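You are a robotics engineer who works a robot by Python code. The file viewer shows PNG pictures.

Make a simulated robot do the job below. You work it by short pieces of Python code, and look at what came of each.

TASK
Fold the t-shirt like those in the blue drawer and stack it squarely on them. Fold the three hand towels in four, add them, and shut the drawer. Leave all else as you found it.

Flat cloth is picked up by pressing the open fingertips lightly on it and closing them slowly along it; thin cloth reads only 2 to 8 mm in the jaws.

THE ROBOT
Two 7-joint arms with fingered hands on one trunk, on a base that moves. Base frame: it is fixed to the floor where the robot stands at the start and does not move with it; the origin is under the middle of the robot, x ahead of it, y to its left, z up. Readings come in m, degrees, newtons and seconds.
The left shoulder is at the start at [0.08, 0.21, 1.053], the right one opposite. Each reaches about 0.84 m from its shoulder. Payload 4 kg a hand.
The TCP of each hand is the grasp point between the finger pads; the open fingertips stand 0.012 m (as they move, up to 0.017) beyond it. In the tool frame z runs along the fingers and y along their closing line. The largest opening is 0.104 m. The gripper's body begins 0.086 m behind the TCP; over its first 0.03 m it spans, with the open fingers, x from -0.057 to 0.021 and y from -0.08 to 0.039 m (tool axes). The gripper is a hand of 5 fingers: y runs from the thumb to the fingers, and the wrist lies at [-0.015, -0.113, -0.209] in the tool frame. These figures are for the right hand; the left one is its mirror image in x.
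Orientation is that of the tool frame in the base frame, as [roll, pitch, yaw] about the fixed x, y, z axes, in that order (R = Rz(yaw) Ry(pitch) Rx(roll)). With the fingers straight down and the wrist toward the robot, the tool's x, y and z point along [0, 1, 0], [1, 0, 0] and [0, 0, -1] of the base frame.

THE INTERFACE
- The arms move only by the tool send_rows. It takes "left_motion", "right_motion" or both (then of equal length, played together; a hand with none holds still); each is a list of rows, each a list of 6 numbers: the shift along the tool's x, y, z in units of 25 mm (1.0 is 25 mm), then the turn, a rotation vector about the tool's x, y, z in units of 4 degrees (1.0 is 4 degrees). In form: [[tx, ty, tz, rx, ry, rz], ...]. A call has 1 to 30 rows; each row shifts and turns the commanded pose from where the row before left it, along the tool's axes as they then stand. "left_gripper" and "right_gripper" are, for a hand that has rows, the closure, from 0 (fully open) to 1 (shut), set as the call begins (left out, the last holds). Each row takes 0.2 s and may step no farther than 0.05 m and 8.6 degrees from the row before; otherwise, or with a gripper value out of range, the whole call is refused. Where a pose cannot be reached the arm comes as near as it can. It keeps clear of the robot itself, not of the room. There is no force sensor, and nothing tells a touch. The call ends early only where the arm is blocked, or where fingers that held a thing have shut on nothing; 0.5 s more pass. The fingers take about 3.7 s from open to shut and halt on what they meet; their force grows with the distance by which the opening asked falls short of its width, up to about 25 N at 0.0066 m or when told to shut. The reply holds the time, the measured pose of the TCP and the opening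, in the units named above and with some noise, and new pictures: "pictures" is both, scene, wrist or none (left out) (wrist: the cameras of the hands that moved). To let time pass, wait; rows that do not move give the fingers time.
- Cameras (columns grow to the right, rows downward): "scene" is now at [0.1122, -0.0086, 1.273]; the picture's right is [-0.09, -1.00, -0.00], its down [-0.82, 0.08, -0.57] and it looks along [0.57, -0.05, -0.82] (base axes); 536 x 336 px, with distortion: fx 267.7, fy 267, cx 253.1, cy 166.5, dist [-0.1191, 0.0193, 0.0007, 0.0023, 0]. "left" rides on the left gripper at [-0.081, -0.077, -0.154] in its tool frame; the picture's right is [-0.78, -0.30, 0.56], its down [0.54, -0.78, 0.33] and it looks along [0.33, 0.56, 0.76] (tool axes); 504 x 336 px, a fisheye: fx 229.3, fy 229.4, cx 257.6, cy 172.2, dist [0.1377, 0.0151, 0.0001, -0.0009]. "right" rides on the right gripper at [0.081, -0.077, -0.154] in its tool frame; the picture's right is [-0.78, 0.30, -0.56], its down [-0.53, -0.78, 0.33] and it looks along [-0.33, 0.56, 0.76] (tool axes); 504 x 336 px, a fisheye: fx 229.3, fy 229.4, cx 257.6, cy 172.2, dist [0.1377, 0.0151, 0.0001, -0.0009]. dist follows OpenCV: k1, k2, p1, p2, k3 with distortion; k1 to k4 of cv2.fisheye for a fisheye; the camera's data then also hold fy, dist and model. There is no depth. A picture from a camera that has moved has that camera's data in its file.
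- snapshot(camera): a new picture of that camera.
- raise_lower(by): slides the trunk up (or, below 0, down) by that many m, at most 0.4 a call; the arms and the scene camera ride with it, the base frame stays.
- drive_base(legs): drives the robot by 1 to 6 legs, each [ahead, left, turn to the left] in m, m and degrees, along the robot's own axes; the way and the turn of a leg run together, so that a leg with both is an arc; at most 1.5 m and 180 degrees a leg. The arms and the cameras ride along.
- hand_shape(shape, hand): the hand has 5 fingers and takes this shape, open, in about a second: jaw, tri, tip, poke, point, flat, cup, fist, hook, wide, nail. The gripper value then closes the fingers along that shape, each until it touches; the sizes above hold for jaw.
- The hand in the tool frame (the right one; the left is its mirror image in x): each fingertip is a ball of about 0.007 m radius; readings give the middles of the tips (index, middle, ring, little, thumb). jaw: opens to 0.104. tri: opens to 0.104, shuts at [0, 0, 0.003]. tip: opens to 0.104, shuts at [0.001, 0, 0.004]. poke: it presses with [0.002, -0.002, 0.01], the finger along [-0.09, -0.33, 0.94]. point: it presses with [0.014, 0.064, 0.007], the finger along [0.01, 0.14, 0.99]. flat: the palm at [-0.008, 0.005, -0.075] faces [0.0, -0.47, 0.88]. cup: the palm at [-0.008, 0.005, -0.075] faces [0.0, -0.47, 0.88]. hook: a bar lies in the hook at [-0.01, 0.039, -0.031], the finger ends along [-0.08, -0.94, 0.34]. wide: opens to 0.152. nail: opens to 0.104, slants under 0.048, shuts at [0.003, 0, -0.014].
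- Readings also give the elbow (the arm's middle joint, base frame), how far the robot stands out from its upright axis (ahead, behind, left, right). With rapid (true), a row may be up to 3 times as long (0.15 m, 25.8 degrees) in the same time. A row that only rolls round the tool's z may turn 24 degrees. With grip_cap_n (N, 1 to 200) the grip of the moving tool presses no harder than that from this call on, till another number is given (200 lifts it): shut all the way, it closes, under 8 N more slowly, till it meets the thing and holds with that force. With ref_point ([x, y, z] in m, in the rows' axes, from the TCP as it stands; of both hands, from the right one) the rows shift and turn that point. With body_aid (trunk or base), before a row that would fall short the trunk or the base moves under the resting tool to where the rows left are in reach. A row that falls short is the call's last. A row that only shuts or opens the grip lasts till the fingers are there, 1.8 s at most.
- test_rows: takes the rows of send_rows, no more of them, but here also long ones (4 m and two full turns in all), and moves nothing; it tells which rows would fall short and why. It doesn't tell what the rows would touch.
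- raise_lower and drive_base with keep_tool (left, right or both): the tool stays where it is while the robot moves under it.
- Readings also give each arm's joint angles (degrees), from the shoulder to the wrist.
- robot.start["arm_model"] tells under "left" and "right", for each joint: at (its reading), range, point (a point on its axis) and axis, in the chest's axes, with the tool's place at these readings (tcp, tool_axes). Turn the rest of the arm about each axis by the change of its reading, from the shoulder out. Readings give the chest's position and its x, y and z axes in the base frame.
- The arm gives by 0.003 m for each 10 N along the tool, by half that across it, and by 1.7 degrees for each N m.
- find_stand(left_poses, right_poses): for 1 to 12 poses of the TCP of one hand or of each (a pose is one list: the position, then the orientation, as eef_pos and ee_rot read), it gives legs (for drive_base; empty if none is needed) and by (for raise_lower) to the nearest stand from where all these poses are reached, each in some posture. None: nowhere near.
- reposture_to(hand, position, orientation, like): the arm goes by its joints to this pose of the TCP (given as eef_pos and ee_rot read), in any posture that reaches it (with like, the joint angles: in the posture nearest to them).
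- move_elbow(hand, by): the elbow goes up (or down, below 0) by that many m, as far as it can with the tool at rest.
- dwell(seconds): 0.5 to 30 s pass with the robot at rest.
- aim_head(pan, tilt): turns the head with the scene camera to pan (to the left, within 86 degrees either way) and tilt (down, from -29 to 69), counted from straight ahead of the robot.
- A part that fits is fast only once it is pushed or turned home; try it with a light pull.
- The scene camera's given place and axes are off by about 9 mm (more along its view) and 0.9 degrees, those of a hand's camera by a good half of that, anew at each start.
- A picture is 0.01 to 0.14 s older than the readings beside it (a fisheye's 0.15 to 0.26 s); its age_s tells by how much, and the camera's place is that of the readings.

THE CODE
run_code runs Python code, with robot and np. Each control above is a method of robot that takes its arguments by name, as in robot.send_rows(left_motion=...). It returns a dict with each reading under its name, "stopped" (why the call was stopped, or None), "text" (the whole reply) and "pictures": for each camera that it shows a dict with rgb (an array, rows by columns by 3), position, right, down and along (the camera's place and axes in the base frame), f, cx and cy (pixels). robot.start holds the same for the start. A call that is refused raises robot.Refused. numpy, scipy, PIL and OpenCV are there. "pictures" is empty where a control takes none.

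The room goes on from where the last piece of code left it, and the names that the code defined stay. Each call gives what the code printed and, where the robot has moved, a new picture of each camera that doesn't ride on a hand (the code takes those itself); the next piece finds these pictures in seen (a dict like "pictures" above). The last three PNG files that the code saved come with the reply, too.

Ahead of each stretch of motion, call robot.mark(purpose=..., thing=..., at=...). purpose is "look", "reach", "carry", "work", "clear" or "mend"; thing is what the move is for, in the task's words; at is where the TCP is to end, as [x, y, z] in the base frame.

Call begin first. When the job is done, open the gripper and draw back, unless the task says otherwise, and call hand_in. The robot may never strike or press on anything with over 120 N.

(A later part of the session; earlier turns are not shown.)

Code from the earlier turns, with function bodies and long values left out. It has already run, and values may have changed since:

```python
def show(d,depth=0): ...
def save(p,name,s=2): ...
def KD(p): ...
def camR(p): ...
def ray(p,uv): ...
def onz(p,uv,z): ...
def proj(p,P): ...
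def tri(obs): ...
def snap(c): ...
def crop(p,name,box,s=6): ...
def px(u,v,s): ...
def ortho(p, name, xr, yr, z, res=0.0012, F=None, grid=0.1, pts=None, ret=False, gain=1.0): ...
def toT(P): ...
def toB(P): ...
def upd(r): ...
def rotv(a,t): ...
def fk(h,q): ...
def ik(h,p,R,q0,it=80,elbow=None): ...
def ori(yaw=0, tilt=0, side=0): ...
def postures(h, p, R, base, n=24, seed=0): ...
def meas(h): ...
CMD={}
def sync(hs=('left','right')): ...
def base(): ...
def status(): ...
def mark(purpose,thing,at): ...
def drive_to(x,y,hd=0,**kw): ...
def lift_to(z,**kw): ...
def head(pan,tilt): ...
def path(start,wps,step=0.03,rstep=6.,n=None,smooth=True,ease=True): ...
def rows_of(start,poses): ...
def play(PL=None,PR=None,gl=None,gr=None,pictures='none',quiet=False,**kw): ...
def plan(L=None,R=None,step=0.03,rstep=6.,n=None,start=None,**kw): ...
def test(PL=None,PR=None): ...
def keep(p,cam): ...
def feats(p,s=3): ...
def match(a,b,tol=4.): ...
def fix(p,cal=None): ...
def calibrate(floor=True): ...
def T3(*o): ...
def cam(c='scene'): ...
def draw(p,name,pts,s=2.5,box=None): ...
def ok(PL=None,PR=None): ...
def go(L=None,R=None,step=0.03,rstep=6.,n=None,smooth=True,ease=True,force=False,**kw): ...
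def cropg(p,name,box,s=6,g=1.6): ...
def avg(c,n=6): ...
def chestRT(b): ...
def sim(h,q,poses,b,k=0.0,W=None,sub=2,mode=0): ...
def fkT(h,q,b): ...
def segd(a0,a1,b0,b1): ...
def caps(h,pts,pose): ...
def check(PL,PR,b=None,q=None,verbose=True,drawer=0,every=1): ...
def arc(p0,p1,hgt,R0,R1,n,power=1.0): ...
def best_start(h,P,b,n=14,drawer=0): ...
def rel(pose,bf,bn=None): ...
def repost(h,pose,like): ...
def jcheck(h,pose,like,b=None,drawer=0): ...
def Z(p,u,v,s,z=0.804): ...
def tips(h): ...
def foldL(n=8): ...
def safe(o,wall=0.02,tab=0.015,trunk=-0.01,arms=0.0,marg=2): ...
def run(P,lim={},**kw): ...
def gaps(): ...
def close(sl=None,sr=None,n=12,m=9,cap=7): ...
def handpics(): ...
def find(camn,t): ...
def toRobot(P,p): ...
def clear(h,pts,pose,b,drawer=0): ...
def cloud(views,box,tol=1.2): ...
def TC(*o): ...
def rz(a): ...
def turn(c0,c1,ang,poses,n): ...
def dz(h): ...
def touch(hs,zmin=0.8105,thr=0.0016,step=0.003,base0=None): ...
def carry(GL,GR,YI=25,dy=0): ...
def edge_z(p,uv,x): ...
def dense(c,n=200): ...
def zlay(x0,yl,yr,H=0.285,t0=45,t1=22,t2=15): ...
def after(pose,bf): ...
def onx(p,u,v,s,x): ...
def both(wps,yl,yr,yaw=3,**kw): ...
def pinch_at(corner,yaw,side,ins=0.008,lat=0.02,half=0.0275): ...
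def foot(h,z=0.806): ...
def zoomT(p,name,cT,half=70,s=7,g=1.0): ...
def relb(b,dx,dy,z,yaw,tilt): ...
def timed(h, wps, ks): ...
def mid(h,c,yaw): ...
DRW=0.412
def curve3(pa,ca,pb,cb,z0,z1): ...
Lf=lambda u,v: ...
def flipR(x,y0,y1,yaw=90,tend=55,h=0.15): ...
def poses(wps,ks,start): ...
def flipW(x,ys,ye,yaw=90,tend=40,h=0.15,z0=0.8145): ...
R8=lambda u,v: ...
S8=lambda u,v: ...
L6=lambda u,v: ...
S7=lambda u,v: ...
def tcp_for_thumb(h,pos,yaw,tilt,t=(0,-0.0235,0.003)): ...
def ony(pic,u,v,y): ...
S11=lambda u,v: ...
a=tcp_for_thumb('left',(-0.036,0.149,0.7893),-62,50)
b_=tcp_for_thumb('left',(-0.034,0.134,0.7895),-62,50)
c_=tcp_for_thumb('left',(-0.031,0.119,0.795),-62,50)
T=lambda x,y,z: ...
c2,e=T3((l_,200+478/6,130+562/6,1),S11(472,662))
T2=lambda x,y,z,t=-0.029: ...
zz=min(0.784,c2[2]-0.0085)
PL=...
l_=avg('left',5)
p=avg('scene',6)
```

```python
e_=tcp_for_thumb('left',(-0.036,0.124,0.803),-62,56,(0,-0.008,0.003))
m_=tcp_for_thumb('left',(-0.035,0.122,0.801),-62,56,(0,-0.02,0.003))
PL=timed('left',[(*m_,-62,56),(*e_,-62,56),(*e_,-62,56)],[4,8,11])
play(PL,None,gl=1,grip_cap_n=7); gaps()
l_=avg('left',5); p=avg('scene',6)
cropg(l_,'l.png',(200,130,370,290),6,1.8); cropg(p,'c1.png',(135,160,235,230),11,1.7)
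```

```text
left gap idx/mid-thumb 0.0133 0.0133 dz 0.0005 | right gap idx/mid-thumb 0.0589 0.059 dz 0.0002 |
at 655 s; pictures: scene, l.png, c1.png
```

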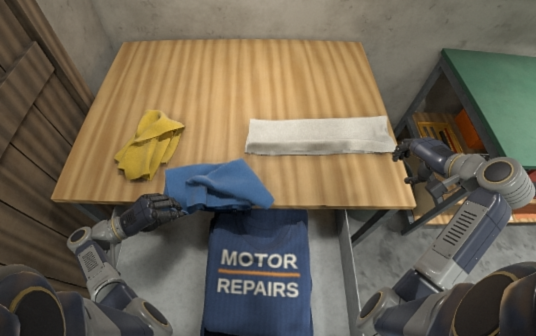

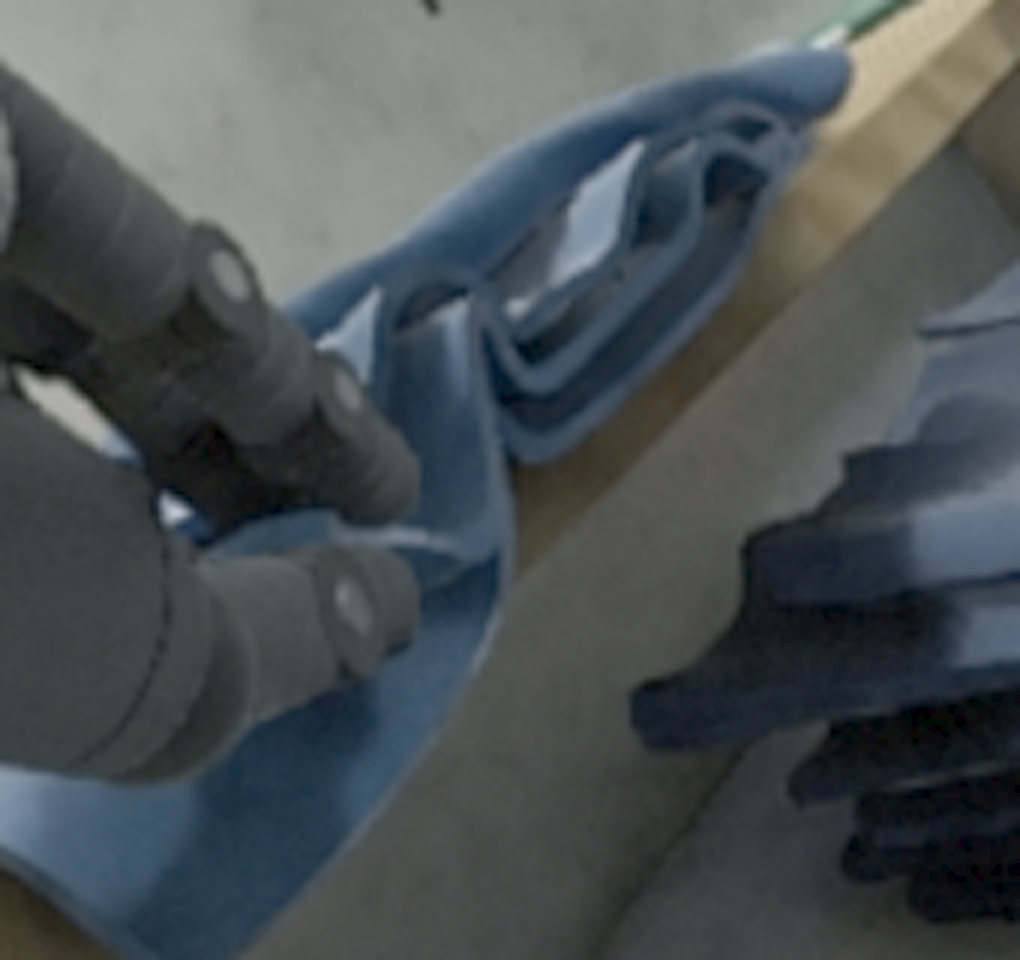

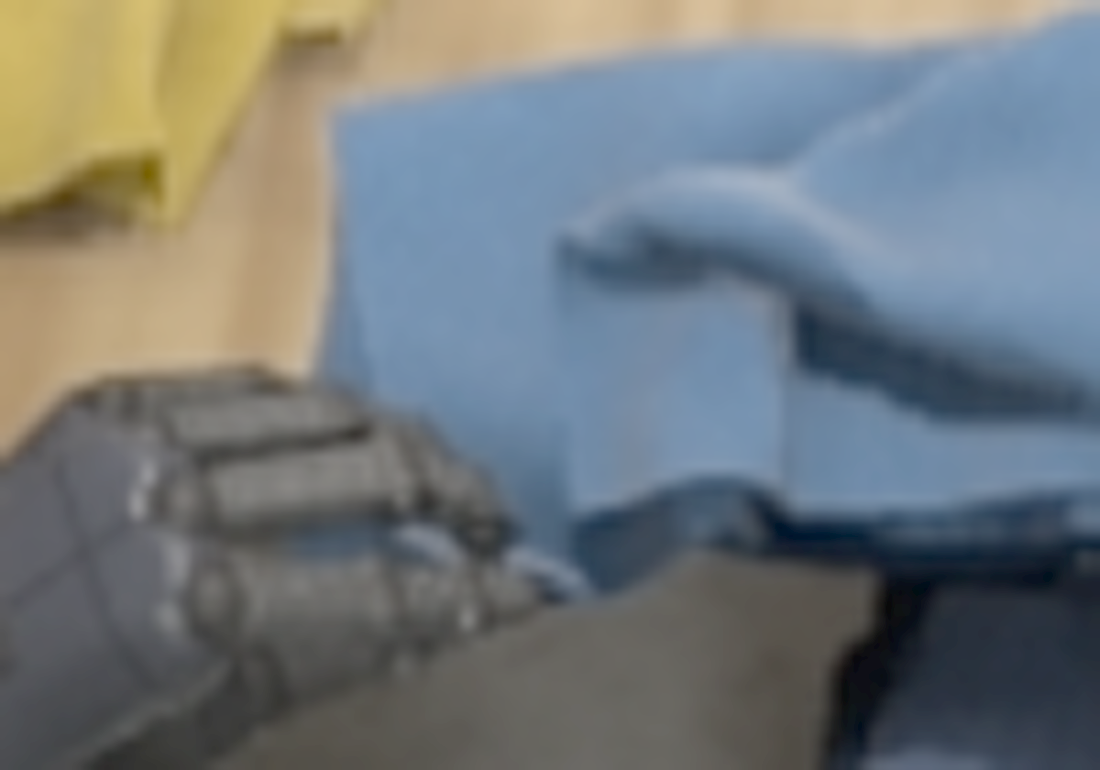

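```python
p0=CMD['left'][0]
mark('mend','blue hand towel',(0.008,0.06,0.86))
PL=timed('left',[(*(p0+[0,0.002,0.002]),-62,56),(*(p0+[-0.002,0.016,0.010]),-62,54),(*(p0+[-0.002,0.016,0.010]),-62,54)],[3,8,18])
PR=timed('right',[(0.03,-0.25,0.92,45,8),(0.012,-0.04,0.90,82,8),(0.008,0.035,0.87,90,8)],[6,13,18])
run((PL,PR),lim=dict(drawer=DRW,marg=0,tab=0.0),gl=1,gr=0.57,grip_cap_n=14); gaps()
l_=avg('left',5); p=avg('scene',6); r_=avg('right',4)
cropg(l_,'l.png',(200,110,370,290),6,1.8); cropg(p,'c1.png',(135,160,235,230),11,1.7); cropg(r_,'r.png',(150,110,330,300),5,1.7)
```

```text
left {'err': 0.0, 'wall': 0.166, 'tab': 0.028, 'trunk': 0.152, 'marg': 3, 'dq': 1, 'q': [20, 5, 33, 63, 78, -112, -114], 'elb': [-0.31, 0.129, 0.95]}
right {'err': 0.0, 'wall': 0.492, 'tab': 0.104, 'trunk': 0.159, 'marg': 24, 'dq': 3, 'q': [-4, 26, -32, 81, 50, -75, -53], 'elb': [-0.203, -0.285, 0.974]}
arms 0.066
left gap idx/mid-thumb 0.0066 0.0105 dz -0.0003 | right gap idx/mid-thumb 0.0589 0.059 dz 0.0011 |
at 659 s; pictures: scene, l.png, c1.png, r.png
```

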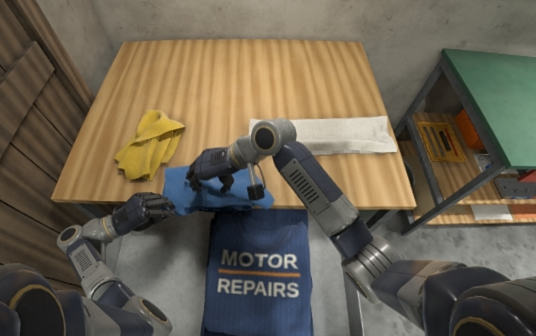

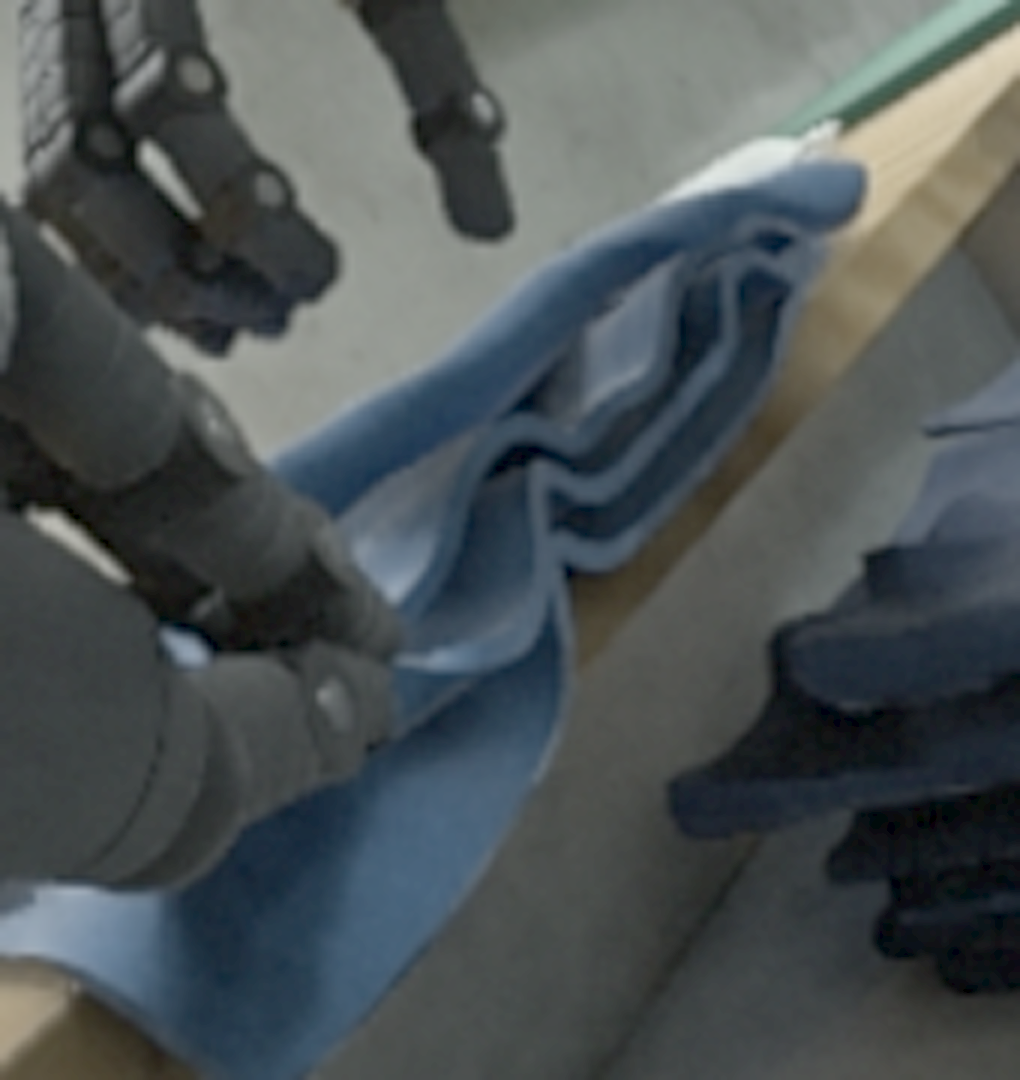

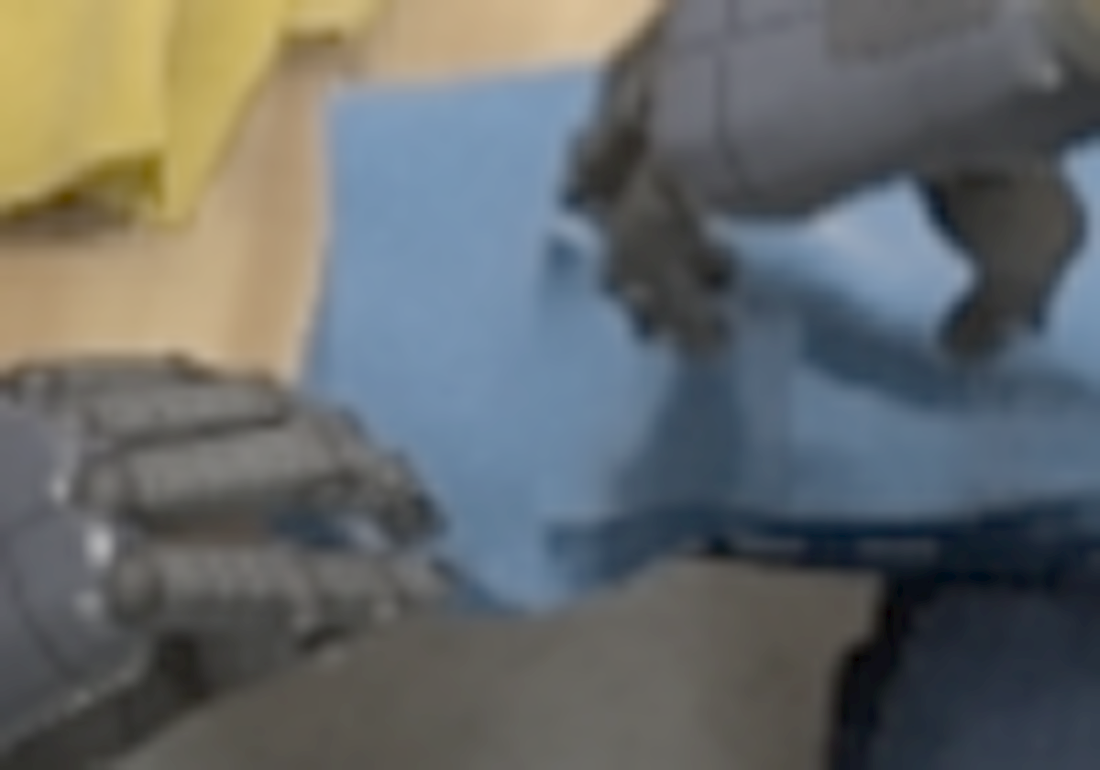

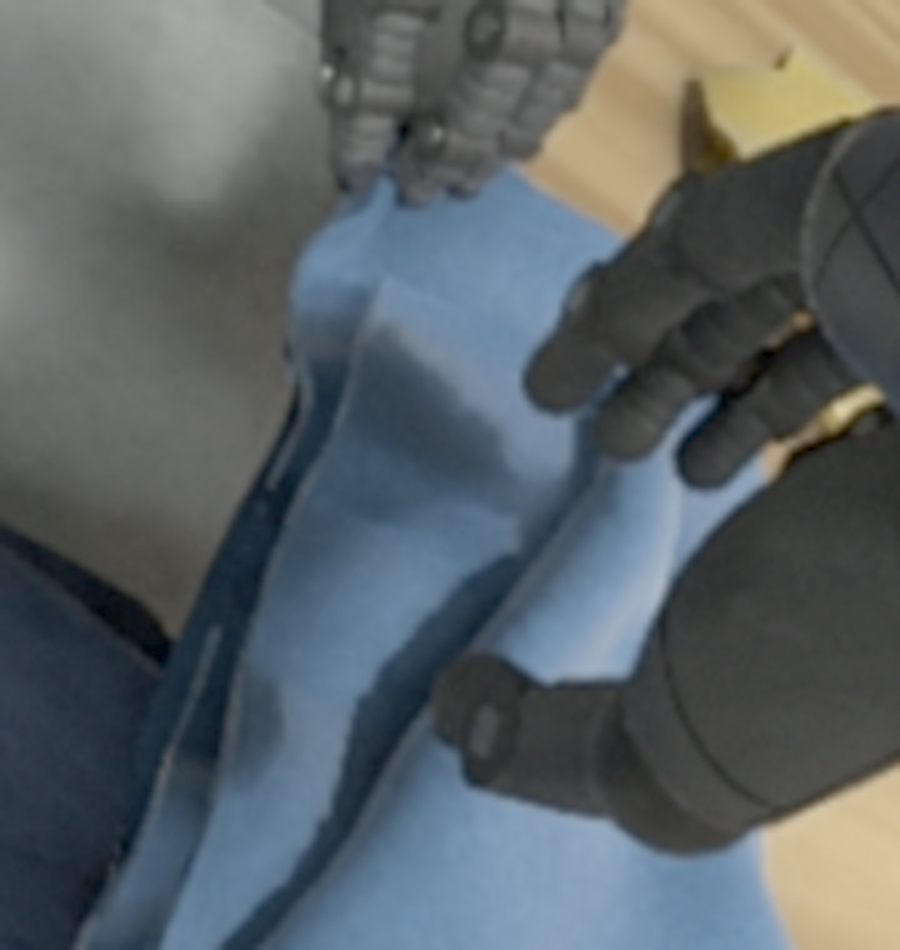

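```python
PR=timed('right',[(0.006,0.062,0.845,90,13),(0.006,0.064,0.8245,90,13)],[3,6])
run((None,PR),lim=dict(drawer=DRW,marg=0,tab=0.0)); gaps()
p0=CMD['left'][0]
PL=timed('left',[(*(p0+[0.002,0.014,-0.002]),-62,54)],[4])
run((PL,None),lim=dict(drawer=DRW,marg=0,tab=0.0)); gaps()
l_=avg('left',5); p=avg('scene',6); r_=avg('right',4)
cropg(l_,'l.png',(200,110,370,290),6,1.8); cropg(p,'c1.png',(135,160,235,230),11,1.7); cropg(r_,'r.png',(150,110,330,300),5,1.7)
```

```text
left {'err': 0.0, 'wall': 0.165, 'tab': 0.042, 'trunk': 0.152, 'marg': 2, 'dq': 0, 'q': [19, 4, 35, 64, 78, -113, -114], 'elb': [-0.313, 0.127, 0.95]}
right {'err': 0.0, 'wall': 0.468, 'tab': 0.056, 'trunk': 0.18, 'marg': 44, 'dq': 4, 'q': [-7, 24, -32, 72, 55, -64, -62], 'elb': [-0.212, -0.28, 0.97]}
arms 0.036
left gap idx/mid-thumb 0.0066 0.0105 dz -0.0002 | right gap idx/mid-thumb 0.0589 0.059 dz 0.0024 | 
left {'err': 0.0, 'wall': 0.152, 'tab': 0.034, 'trunk': 0.155, 'marg': 1, 'dq': 5, 'q': [27, 8, 28, 60, 76, -114, -115], 'elb': [-0.299, 0.138, 0.951]}
right {'err': 0.0, 'wall': 0.466, 'tab': 0.06, 'trunk': 0.179, 'marg': 51, 'dq': 0, 'q': [-8, 24, -32, 73, 54, -64, -61], 'elb': [-0.215, -0.28, 0.969]}
arms 0.031
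left gap idx/mid-thumb 0.0066 0.0105 dz 0.0001 | right gap idx/mid-thumb 0.0589 0.059 dz 0.0026 |
at 663 s; pictures: scene, l.png, c1.png, r.png
```

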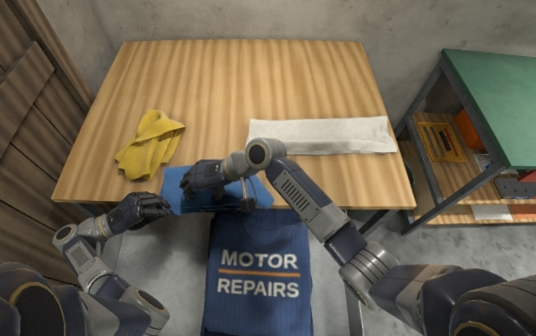

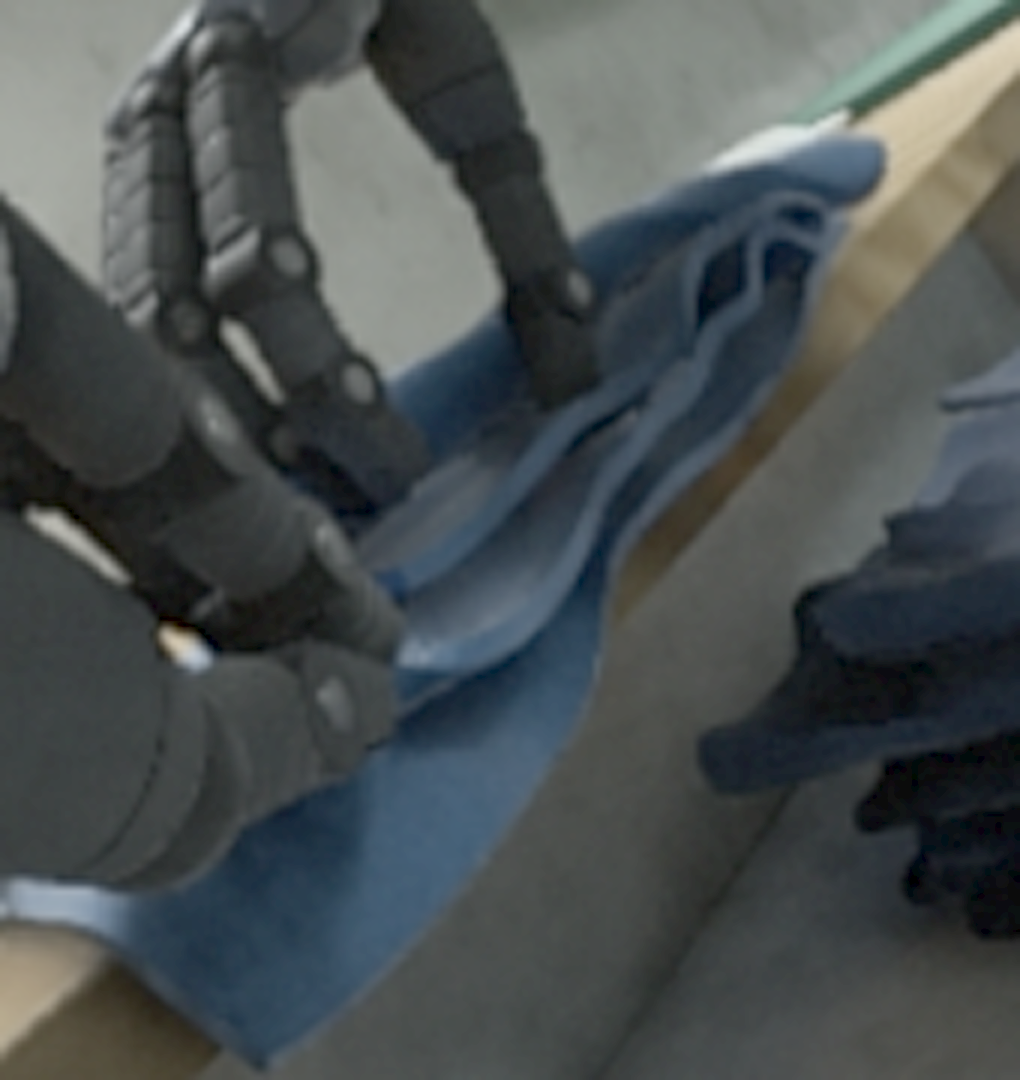

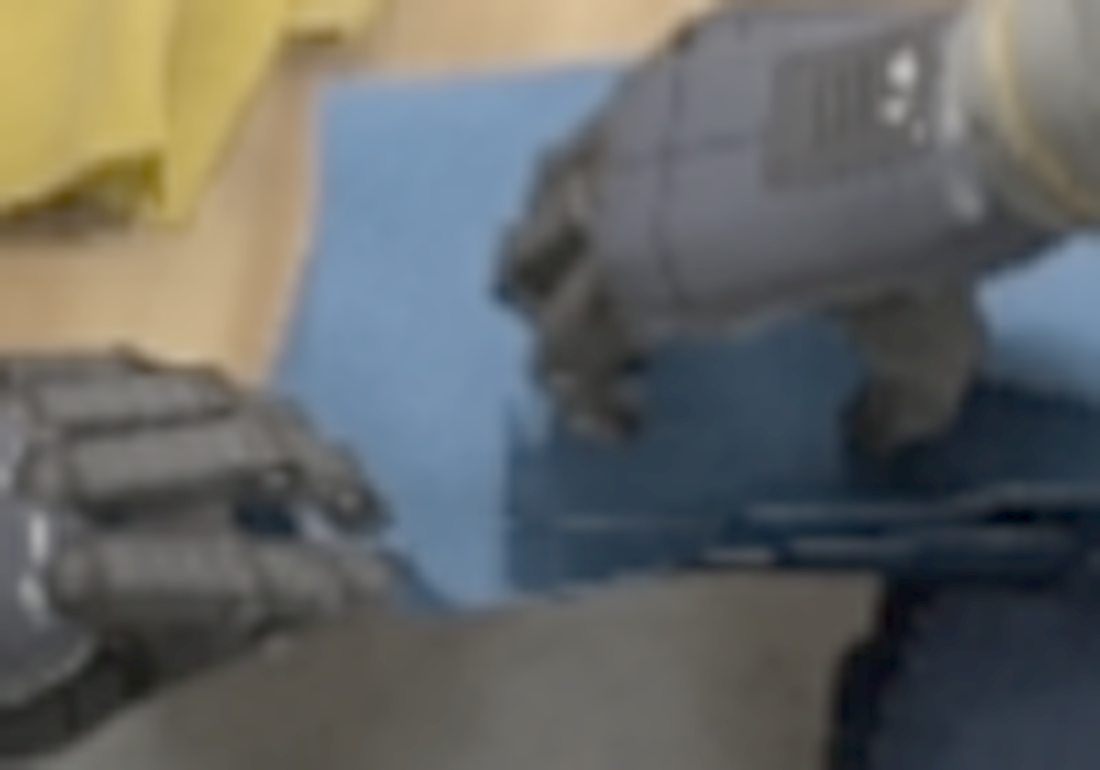

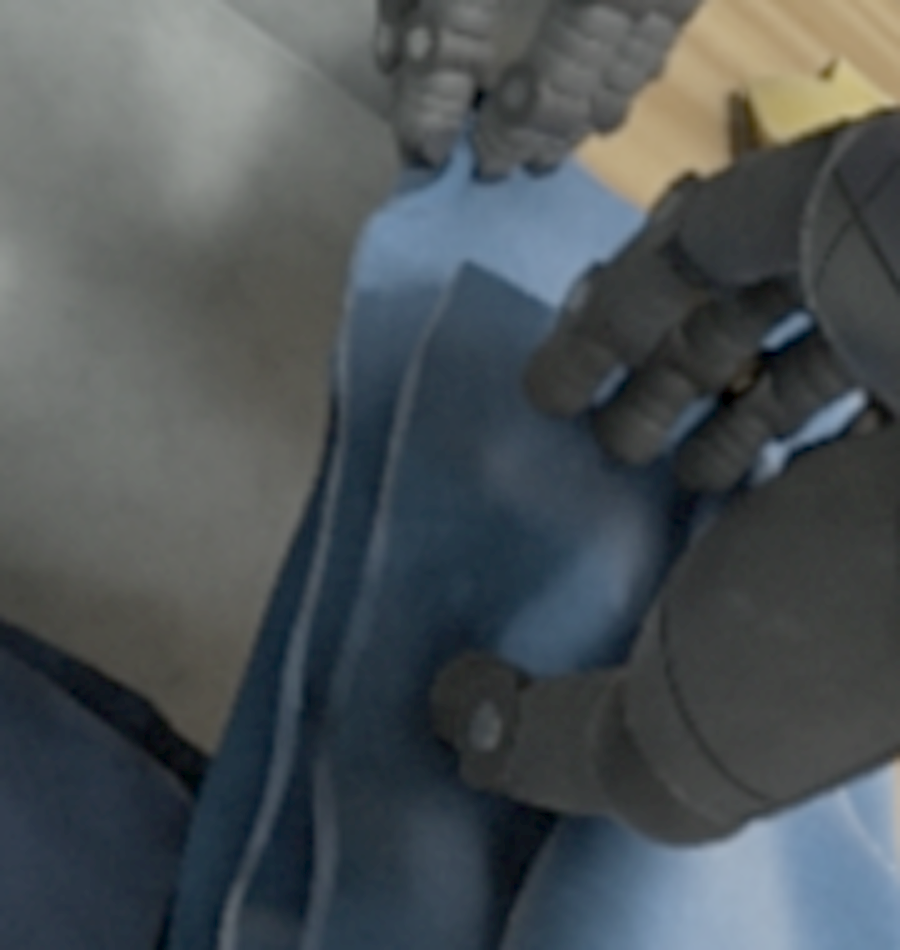

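```python
c3=Z(r_,150+467/5,110+262/5,1,0.8125); e3=Z(r_,150+550/5,110+305/5,1,0.8125); print(c3,e3)
yt=e3[1]-0.010-0.0295
PR=timed('right',[(0.006,0.068,0.831,90,8),(0.006,yt,0.828,90,2),(0.006,yt,0.8203,90,1)],[2,4,6])
run((None,PR),lim=dict(drawer=DRW,marg=0,tab=0.0)); gaps()
close(None,-0.019,n=12,m=9); gaps()
l_=avg('left',5); p=avg('scene',6); r_=avg('right',4)
cropg(l_,'l.png',(200,110,370,290),6,1.8); cropg(p,'c1.png',(135,160,235,230),11,1.7); cropg(r_,'r.png',(150,110,330,300),5,1.7)
```

```text
[-0.0148  0.1269  0.8125] [0.0068 0.1305 0.8125]
left {'err': 0.0, 'wall': 0.152, 'tab': 0.039, 'trunk': 0.158, 'marg': 1, 'dq': 13, 'q': [32, 7, 23, 61, 78, -114, -115], 'elb': [-0.305, 0.138, 0.95]}
right {'err': 0.0, 'wall': 0.427, 'tab': 0.058, 'trunk': 0.181, 'marg': 49, 'dq': 5, 'q': [-16, 33, -36, 65, 46, -66, -47], 'elb': [-0.173, -0.253, 0.991]}
arms 0.019
left gap idx/mid-thumb 0.0066 0.0105 dz -0.0 | right gap idx/mid-thumb 0.0594 0.0595 dz 0.0019 | 
left gap idx/mid-thumb 0.0068 0.0107 dz -0.0003 | right gap idx/mid-thumb 0.0235 0.0215 dz 0.0031 |
at 667 s; pictures: scene, l.png, c1.png, r.png
```

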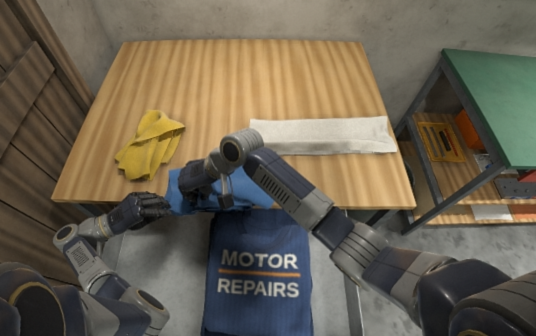

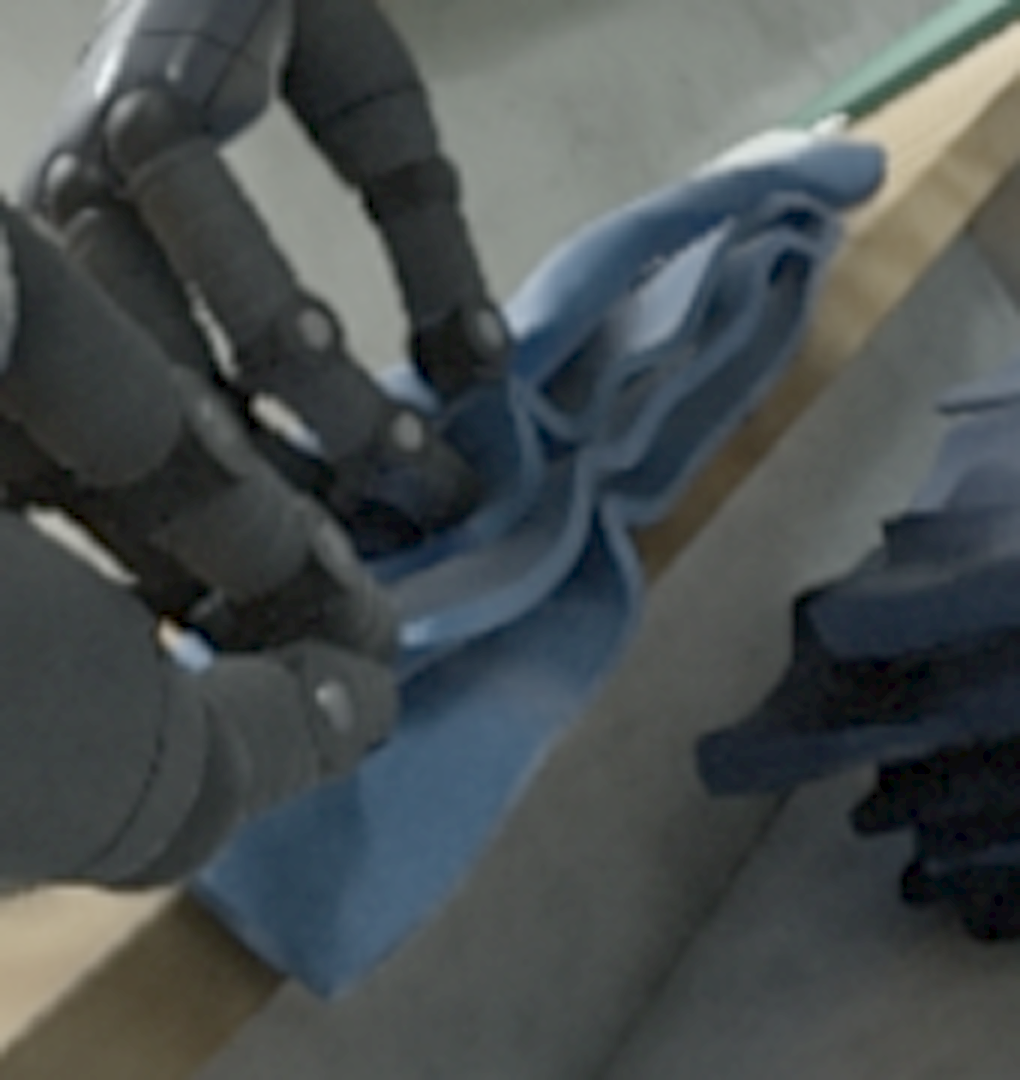

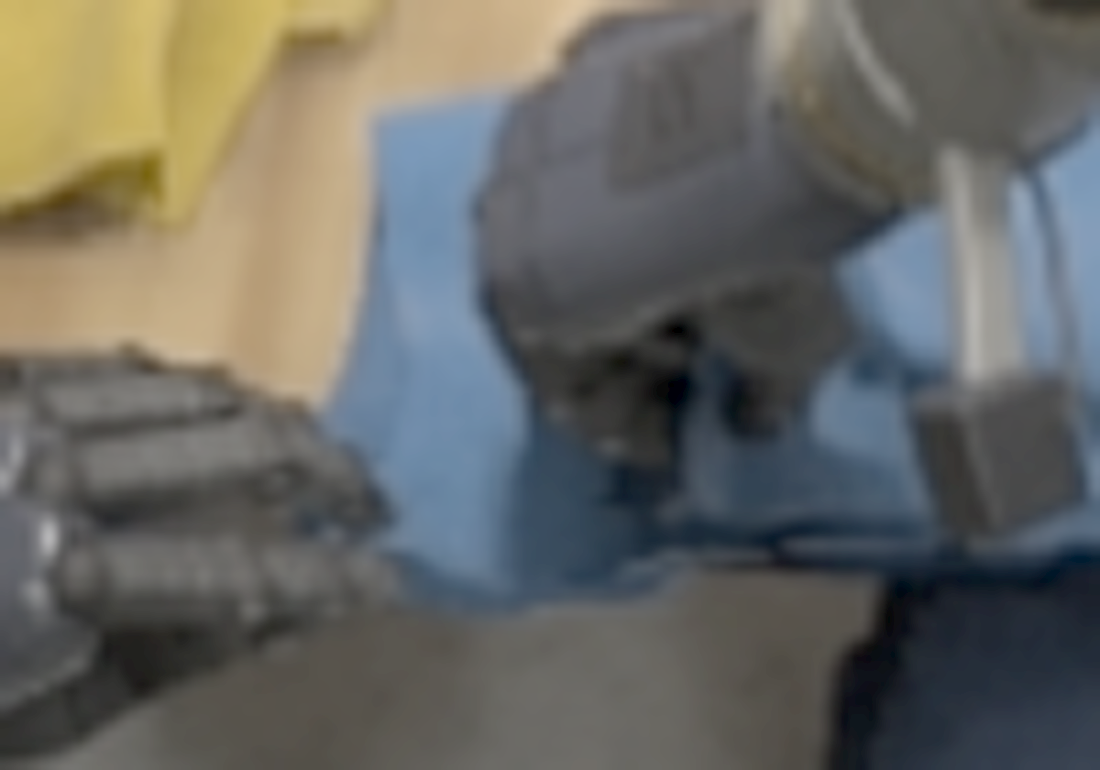

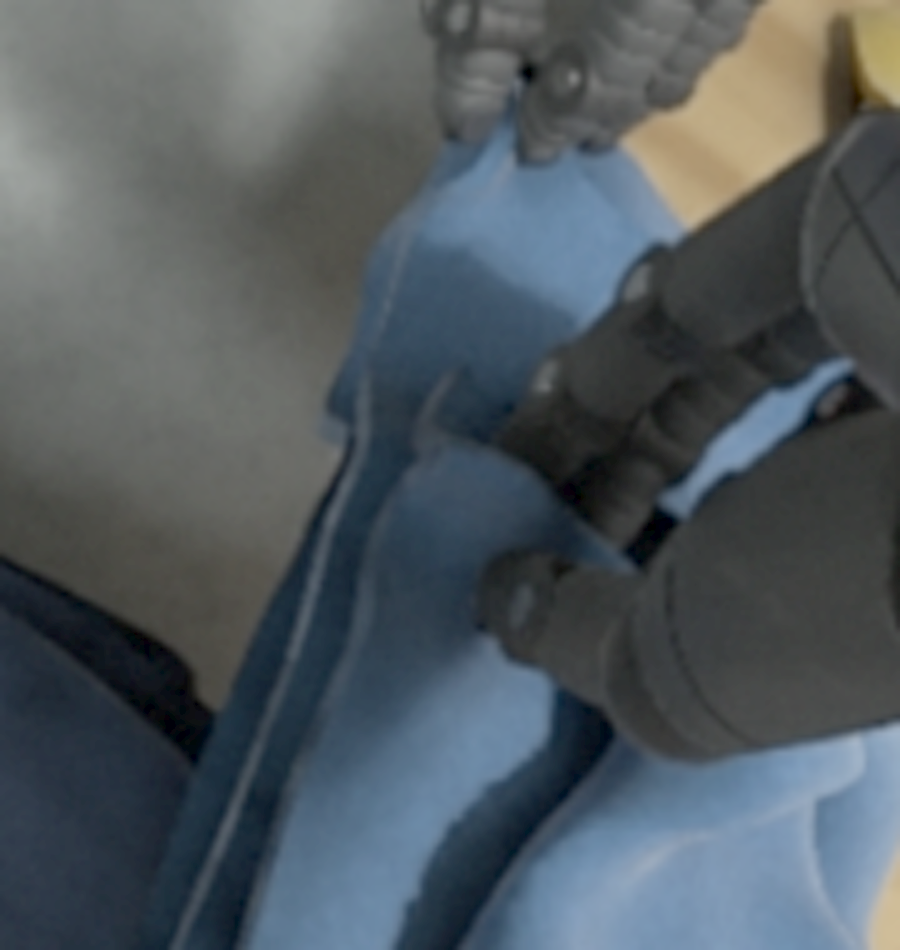

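```python
p0=CMD['right'][0]
PR=timed('right',[(0.006,p0[1]+0.002,0.835,90,2),(0.007,p0[1]-0.002,0.865,90,4)],[3,7])
run((None,PR),lim=dict(drawer=DRW,marg=0,tab=0.0)); gaps()
l_=avg('left',5); p=avg('scene',6); r_=avg('right',4)
cropg(l_,'l.png',(200,90,370,290),5,1.8); cropg(p,'c1.png',(135,150,235,230),11,1.7); cropg(r_,'r.png',(150,110,330,300),5,1.7)
```

```text
left {'err': 0.0, 'wall': 0.152, 'tab': 0.039, 'trunk': 0.158, 'marg': 1, 'dq': 13, 'q': [32, 7, 23, 61, 78, -114, -115], 'elb': [-0.305, 0.138, 0.95]}
right {'err': 0.0, 'wall': 0.445, 'tab': 0.062, 'trunk': 0.182, 'marg': 43, 'dq': 1, 'q': [-11, 32, -34, 75, 47, -72, -47], 'elb': [-0.179, -0.267, 0.987]}
arms 0.034
left gap idx/mid-thumb 0.0084 0.0123 dz -0.0 | right gap idx/mid-thumb 0.0173 0.0153 dz 0.0012 |
at 669 s; pictures: scene, l.png, c1.png, r.png
```

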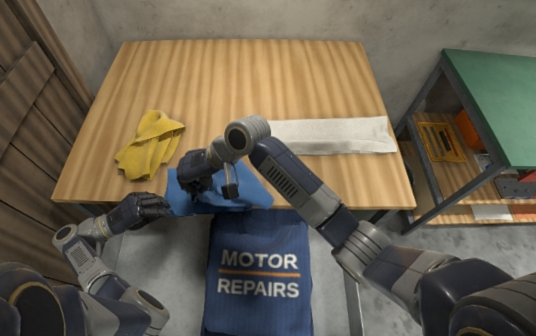

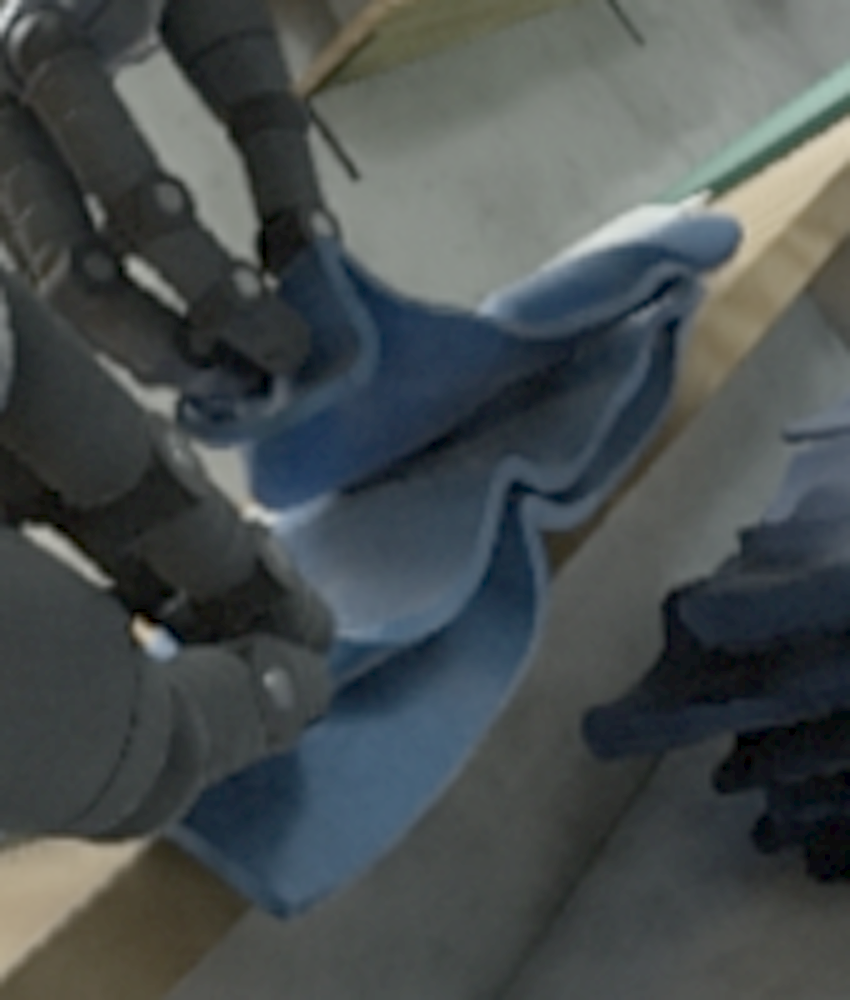

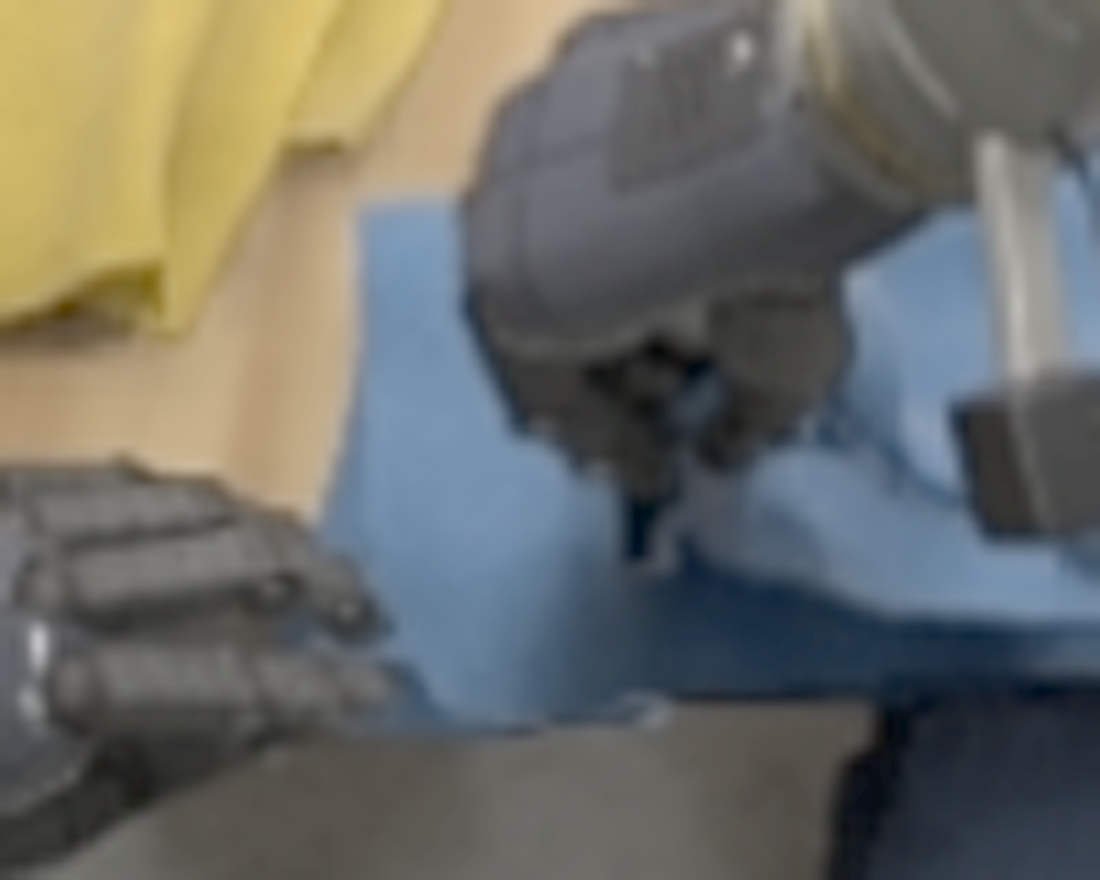

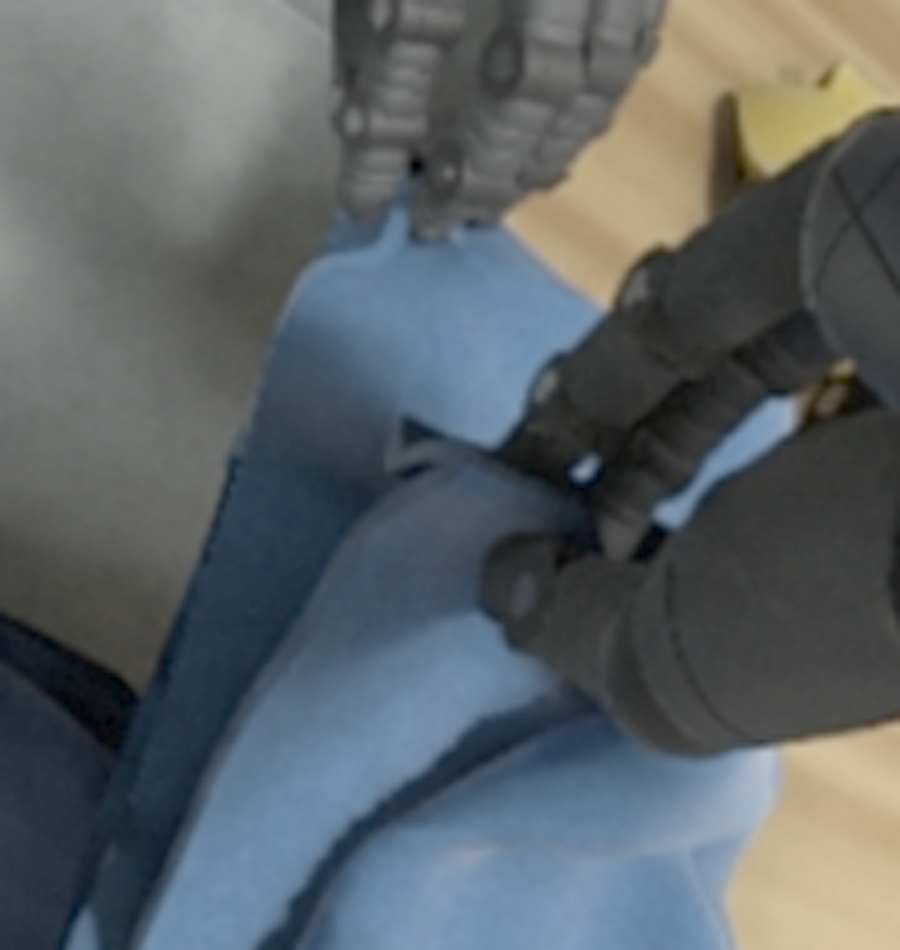

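```python
mark('mend','blue hand towel',(0.0,-0.22,0.96))
pl=CMD['left'][0]
PL=timed('left',[(pl[0],pl[1],0.835,-58,50),(-0.015,0.14,0.89,-45,35),(-0.005,0.135,0.945,-35,24)],[5,11,17])
PR=timed('right',[(0.007,0.02,0.925,88,6),(0.005,-0.12,0.965,72,9),(0.0,-0.225,0.96,55,12)],[5,11,17])
run((PL,PR),lim=dict(drawer=DRW,marg=0,tab=0.0),gl=1,gr=1,grip_cap_n=10); gaps()
l_=avg('left',3); p=avg('scene',4); r_=avg('right',3)
save(p,'s0.png',2); handpics()
```

```text
left {'err': 0.0, 'wall': 0.153, 'tab': 0.035, 'trunk': 0.101, 'marg': 1, 'dq': 6, 'q': [13, -8, 19, 120, 57, -82, -59], 'elb': [-0.38, 0.115, 0.956]}
right {'err': 0.0, 'wall': 0.458, 'tab': 0.115, 'trunk': 0.156, 'marg': 15, 'dq': 4, 'q': [31, 9, -14, 117, 49, -100, -51], 'elb': [-0.302, -0.301, 0.951]}
arms 0.055
left gap idx/mid-thumb 0.006 0.0111 dz -0.0005 | right gap idx/mid-thumb 0.0175 0.0174 dz 0.0009 |
at 675 s; pictures: scene, s0.png, h.png
```

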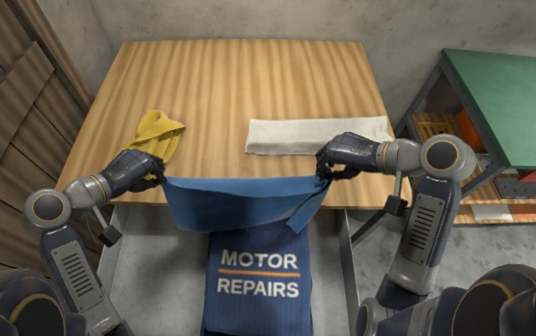

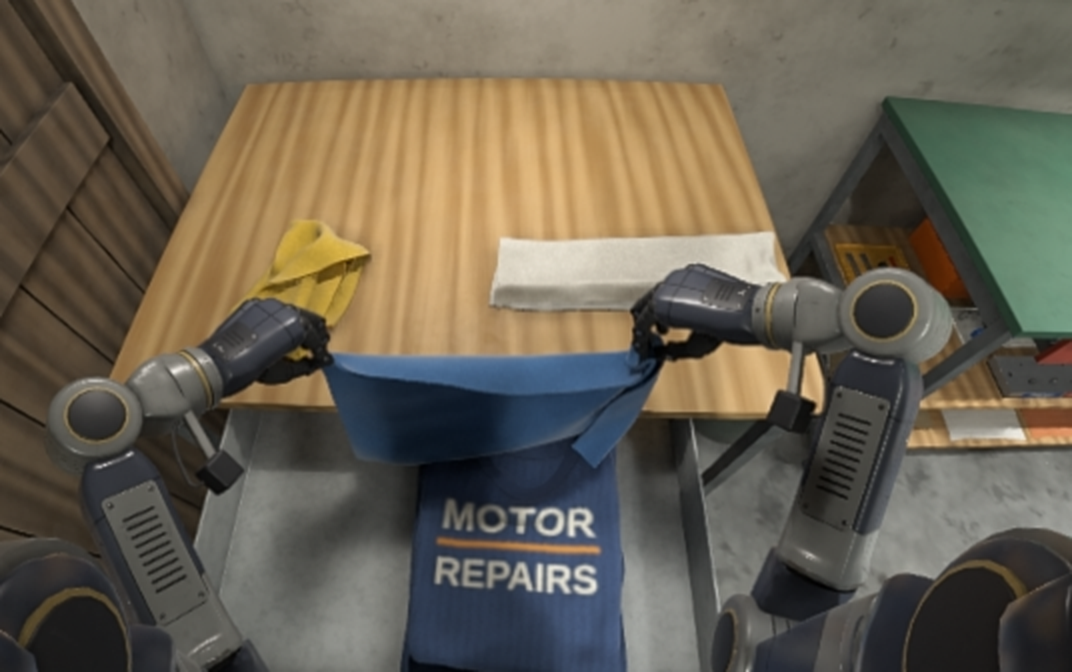

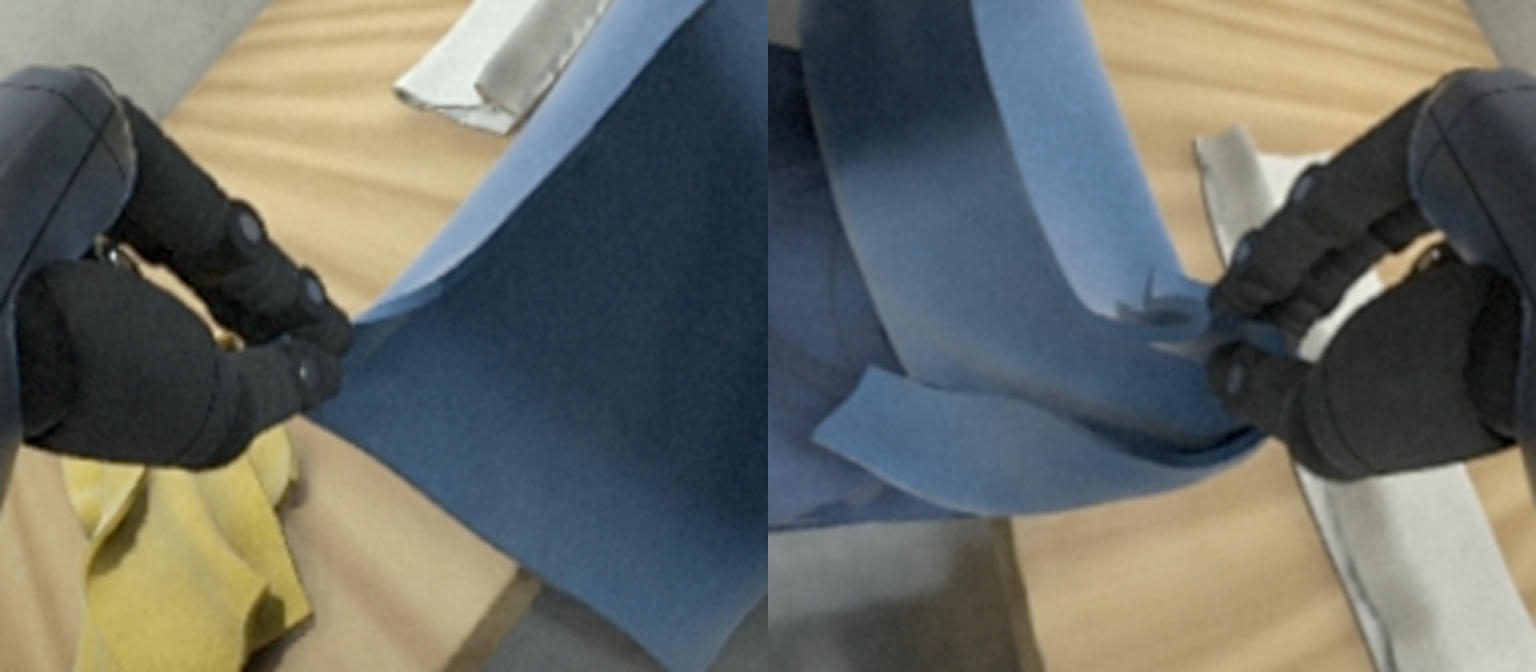

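```python
mark('mend','blue hand towel',(-0.06,-0.24,1.12))
lift_to(1.33)
PL=timed('left',[(0.02,0.142,1.075,-28,22),(0.045,0.148,1.115,-22,20)],[4,8])
PR=timed('right',[(0.02,-0.236,1.08,42,18),(0.045,-0.243,1.115,32,20)],[4,8])
run((PL,PR),lim=dict(drawer=DRW,marg=0)); gaps()
drive_to(-0.50,-0.075,0); gaps(); status()
p=avg('scene',4); save(p,'s0.png',2); l_,r_=handpics()
```

```text
left {'err': 0.0, 'wall': 0.268, 'tab': 0.206, 'trunk': 0.119, 'marg': 21, 'dq': 5, 'q': [8, 13, 17, 126, 35, -94, -31], 'elb': [-0.272, 0.138, 1.034]}
right {'err': 0.0, 'wall': 0.683, 'tab': 0.217, 'trunk': 0.148, 'marg': 17, 'dq': 3, 'q': [29, 14, -13, 125, 41, -91, -27], 'elb': [-0.277, -0.313, 1.034]}
arms 0.303
left gap idx/mid-thumb 0.0056 0.0106 dz 0.0013 | right gap idx/mid-thumb 0.0167 0.0165 dz 0.002 | 
left gap idx/mid-thumb 0.0056 0.0106 dz 0.0 | right gap idx/mid-thumb 0.0167 0.0146 dz 0.0 | 
t 680.1 base [-0.504 -0.073 -0.5    1.33 ] stands [0.48, 0.27, 0.35, 0.33]
left [-0.0559  0.1451  1.1167] z [ 0.32 -0.13 -0.94] y [ 0.87 -0.35  0.34] w 0.0 err [0. 0. 0.] q [9, 13, 17, 128, 35, -94, -30] elb [-0.37  0.14  1.03]
right [-0.0581 -0.2447  1.1169] z [ 0.29  0.18 -0.94] y [0.8  0.49 0.35] w 0.0008 err [0. 0. 0.] q [28, 14, -13, 126, 40, -91, -27] elb [-0.38 -0.31  1.03]
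at 681 s; pictures: scene, s0.png, h.png
```

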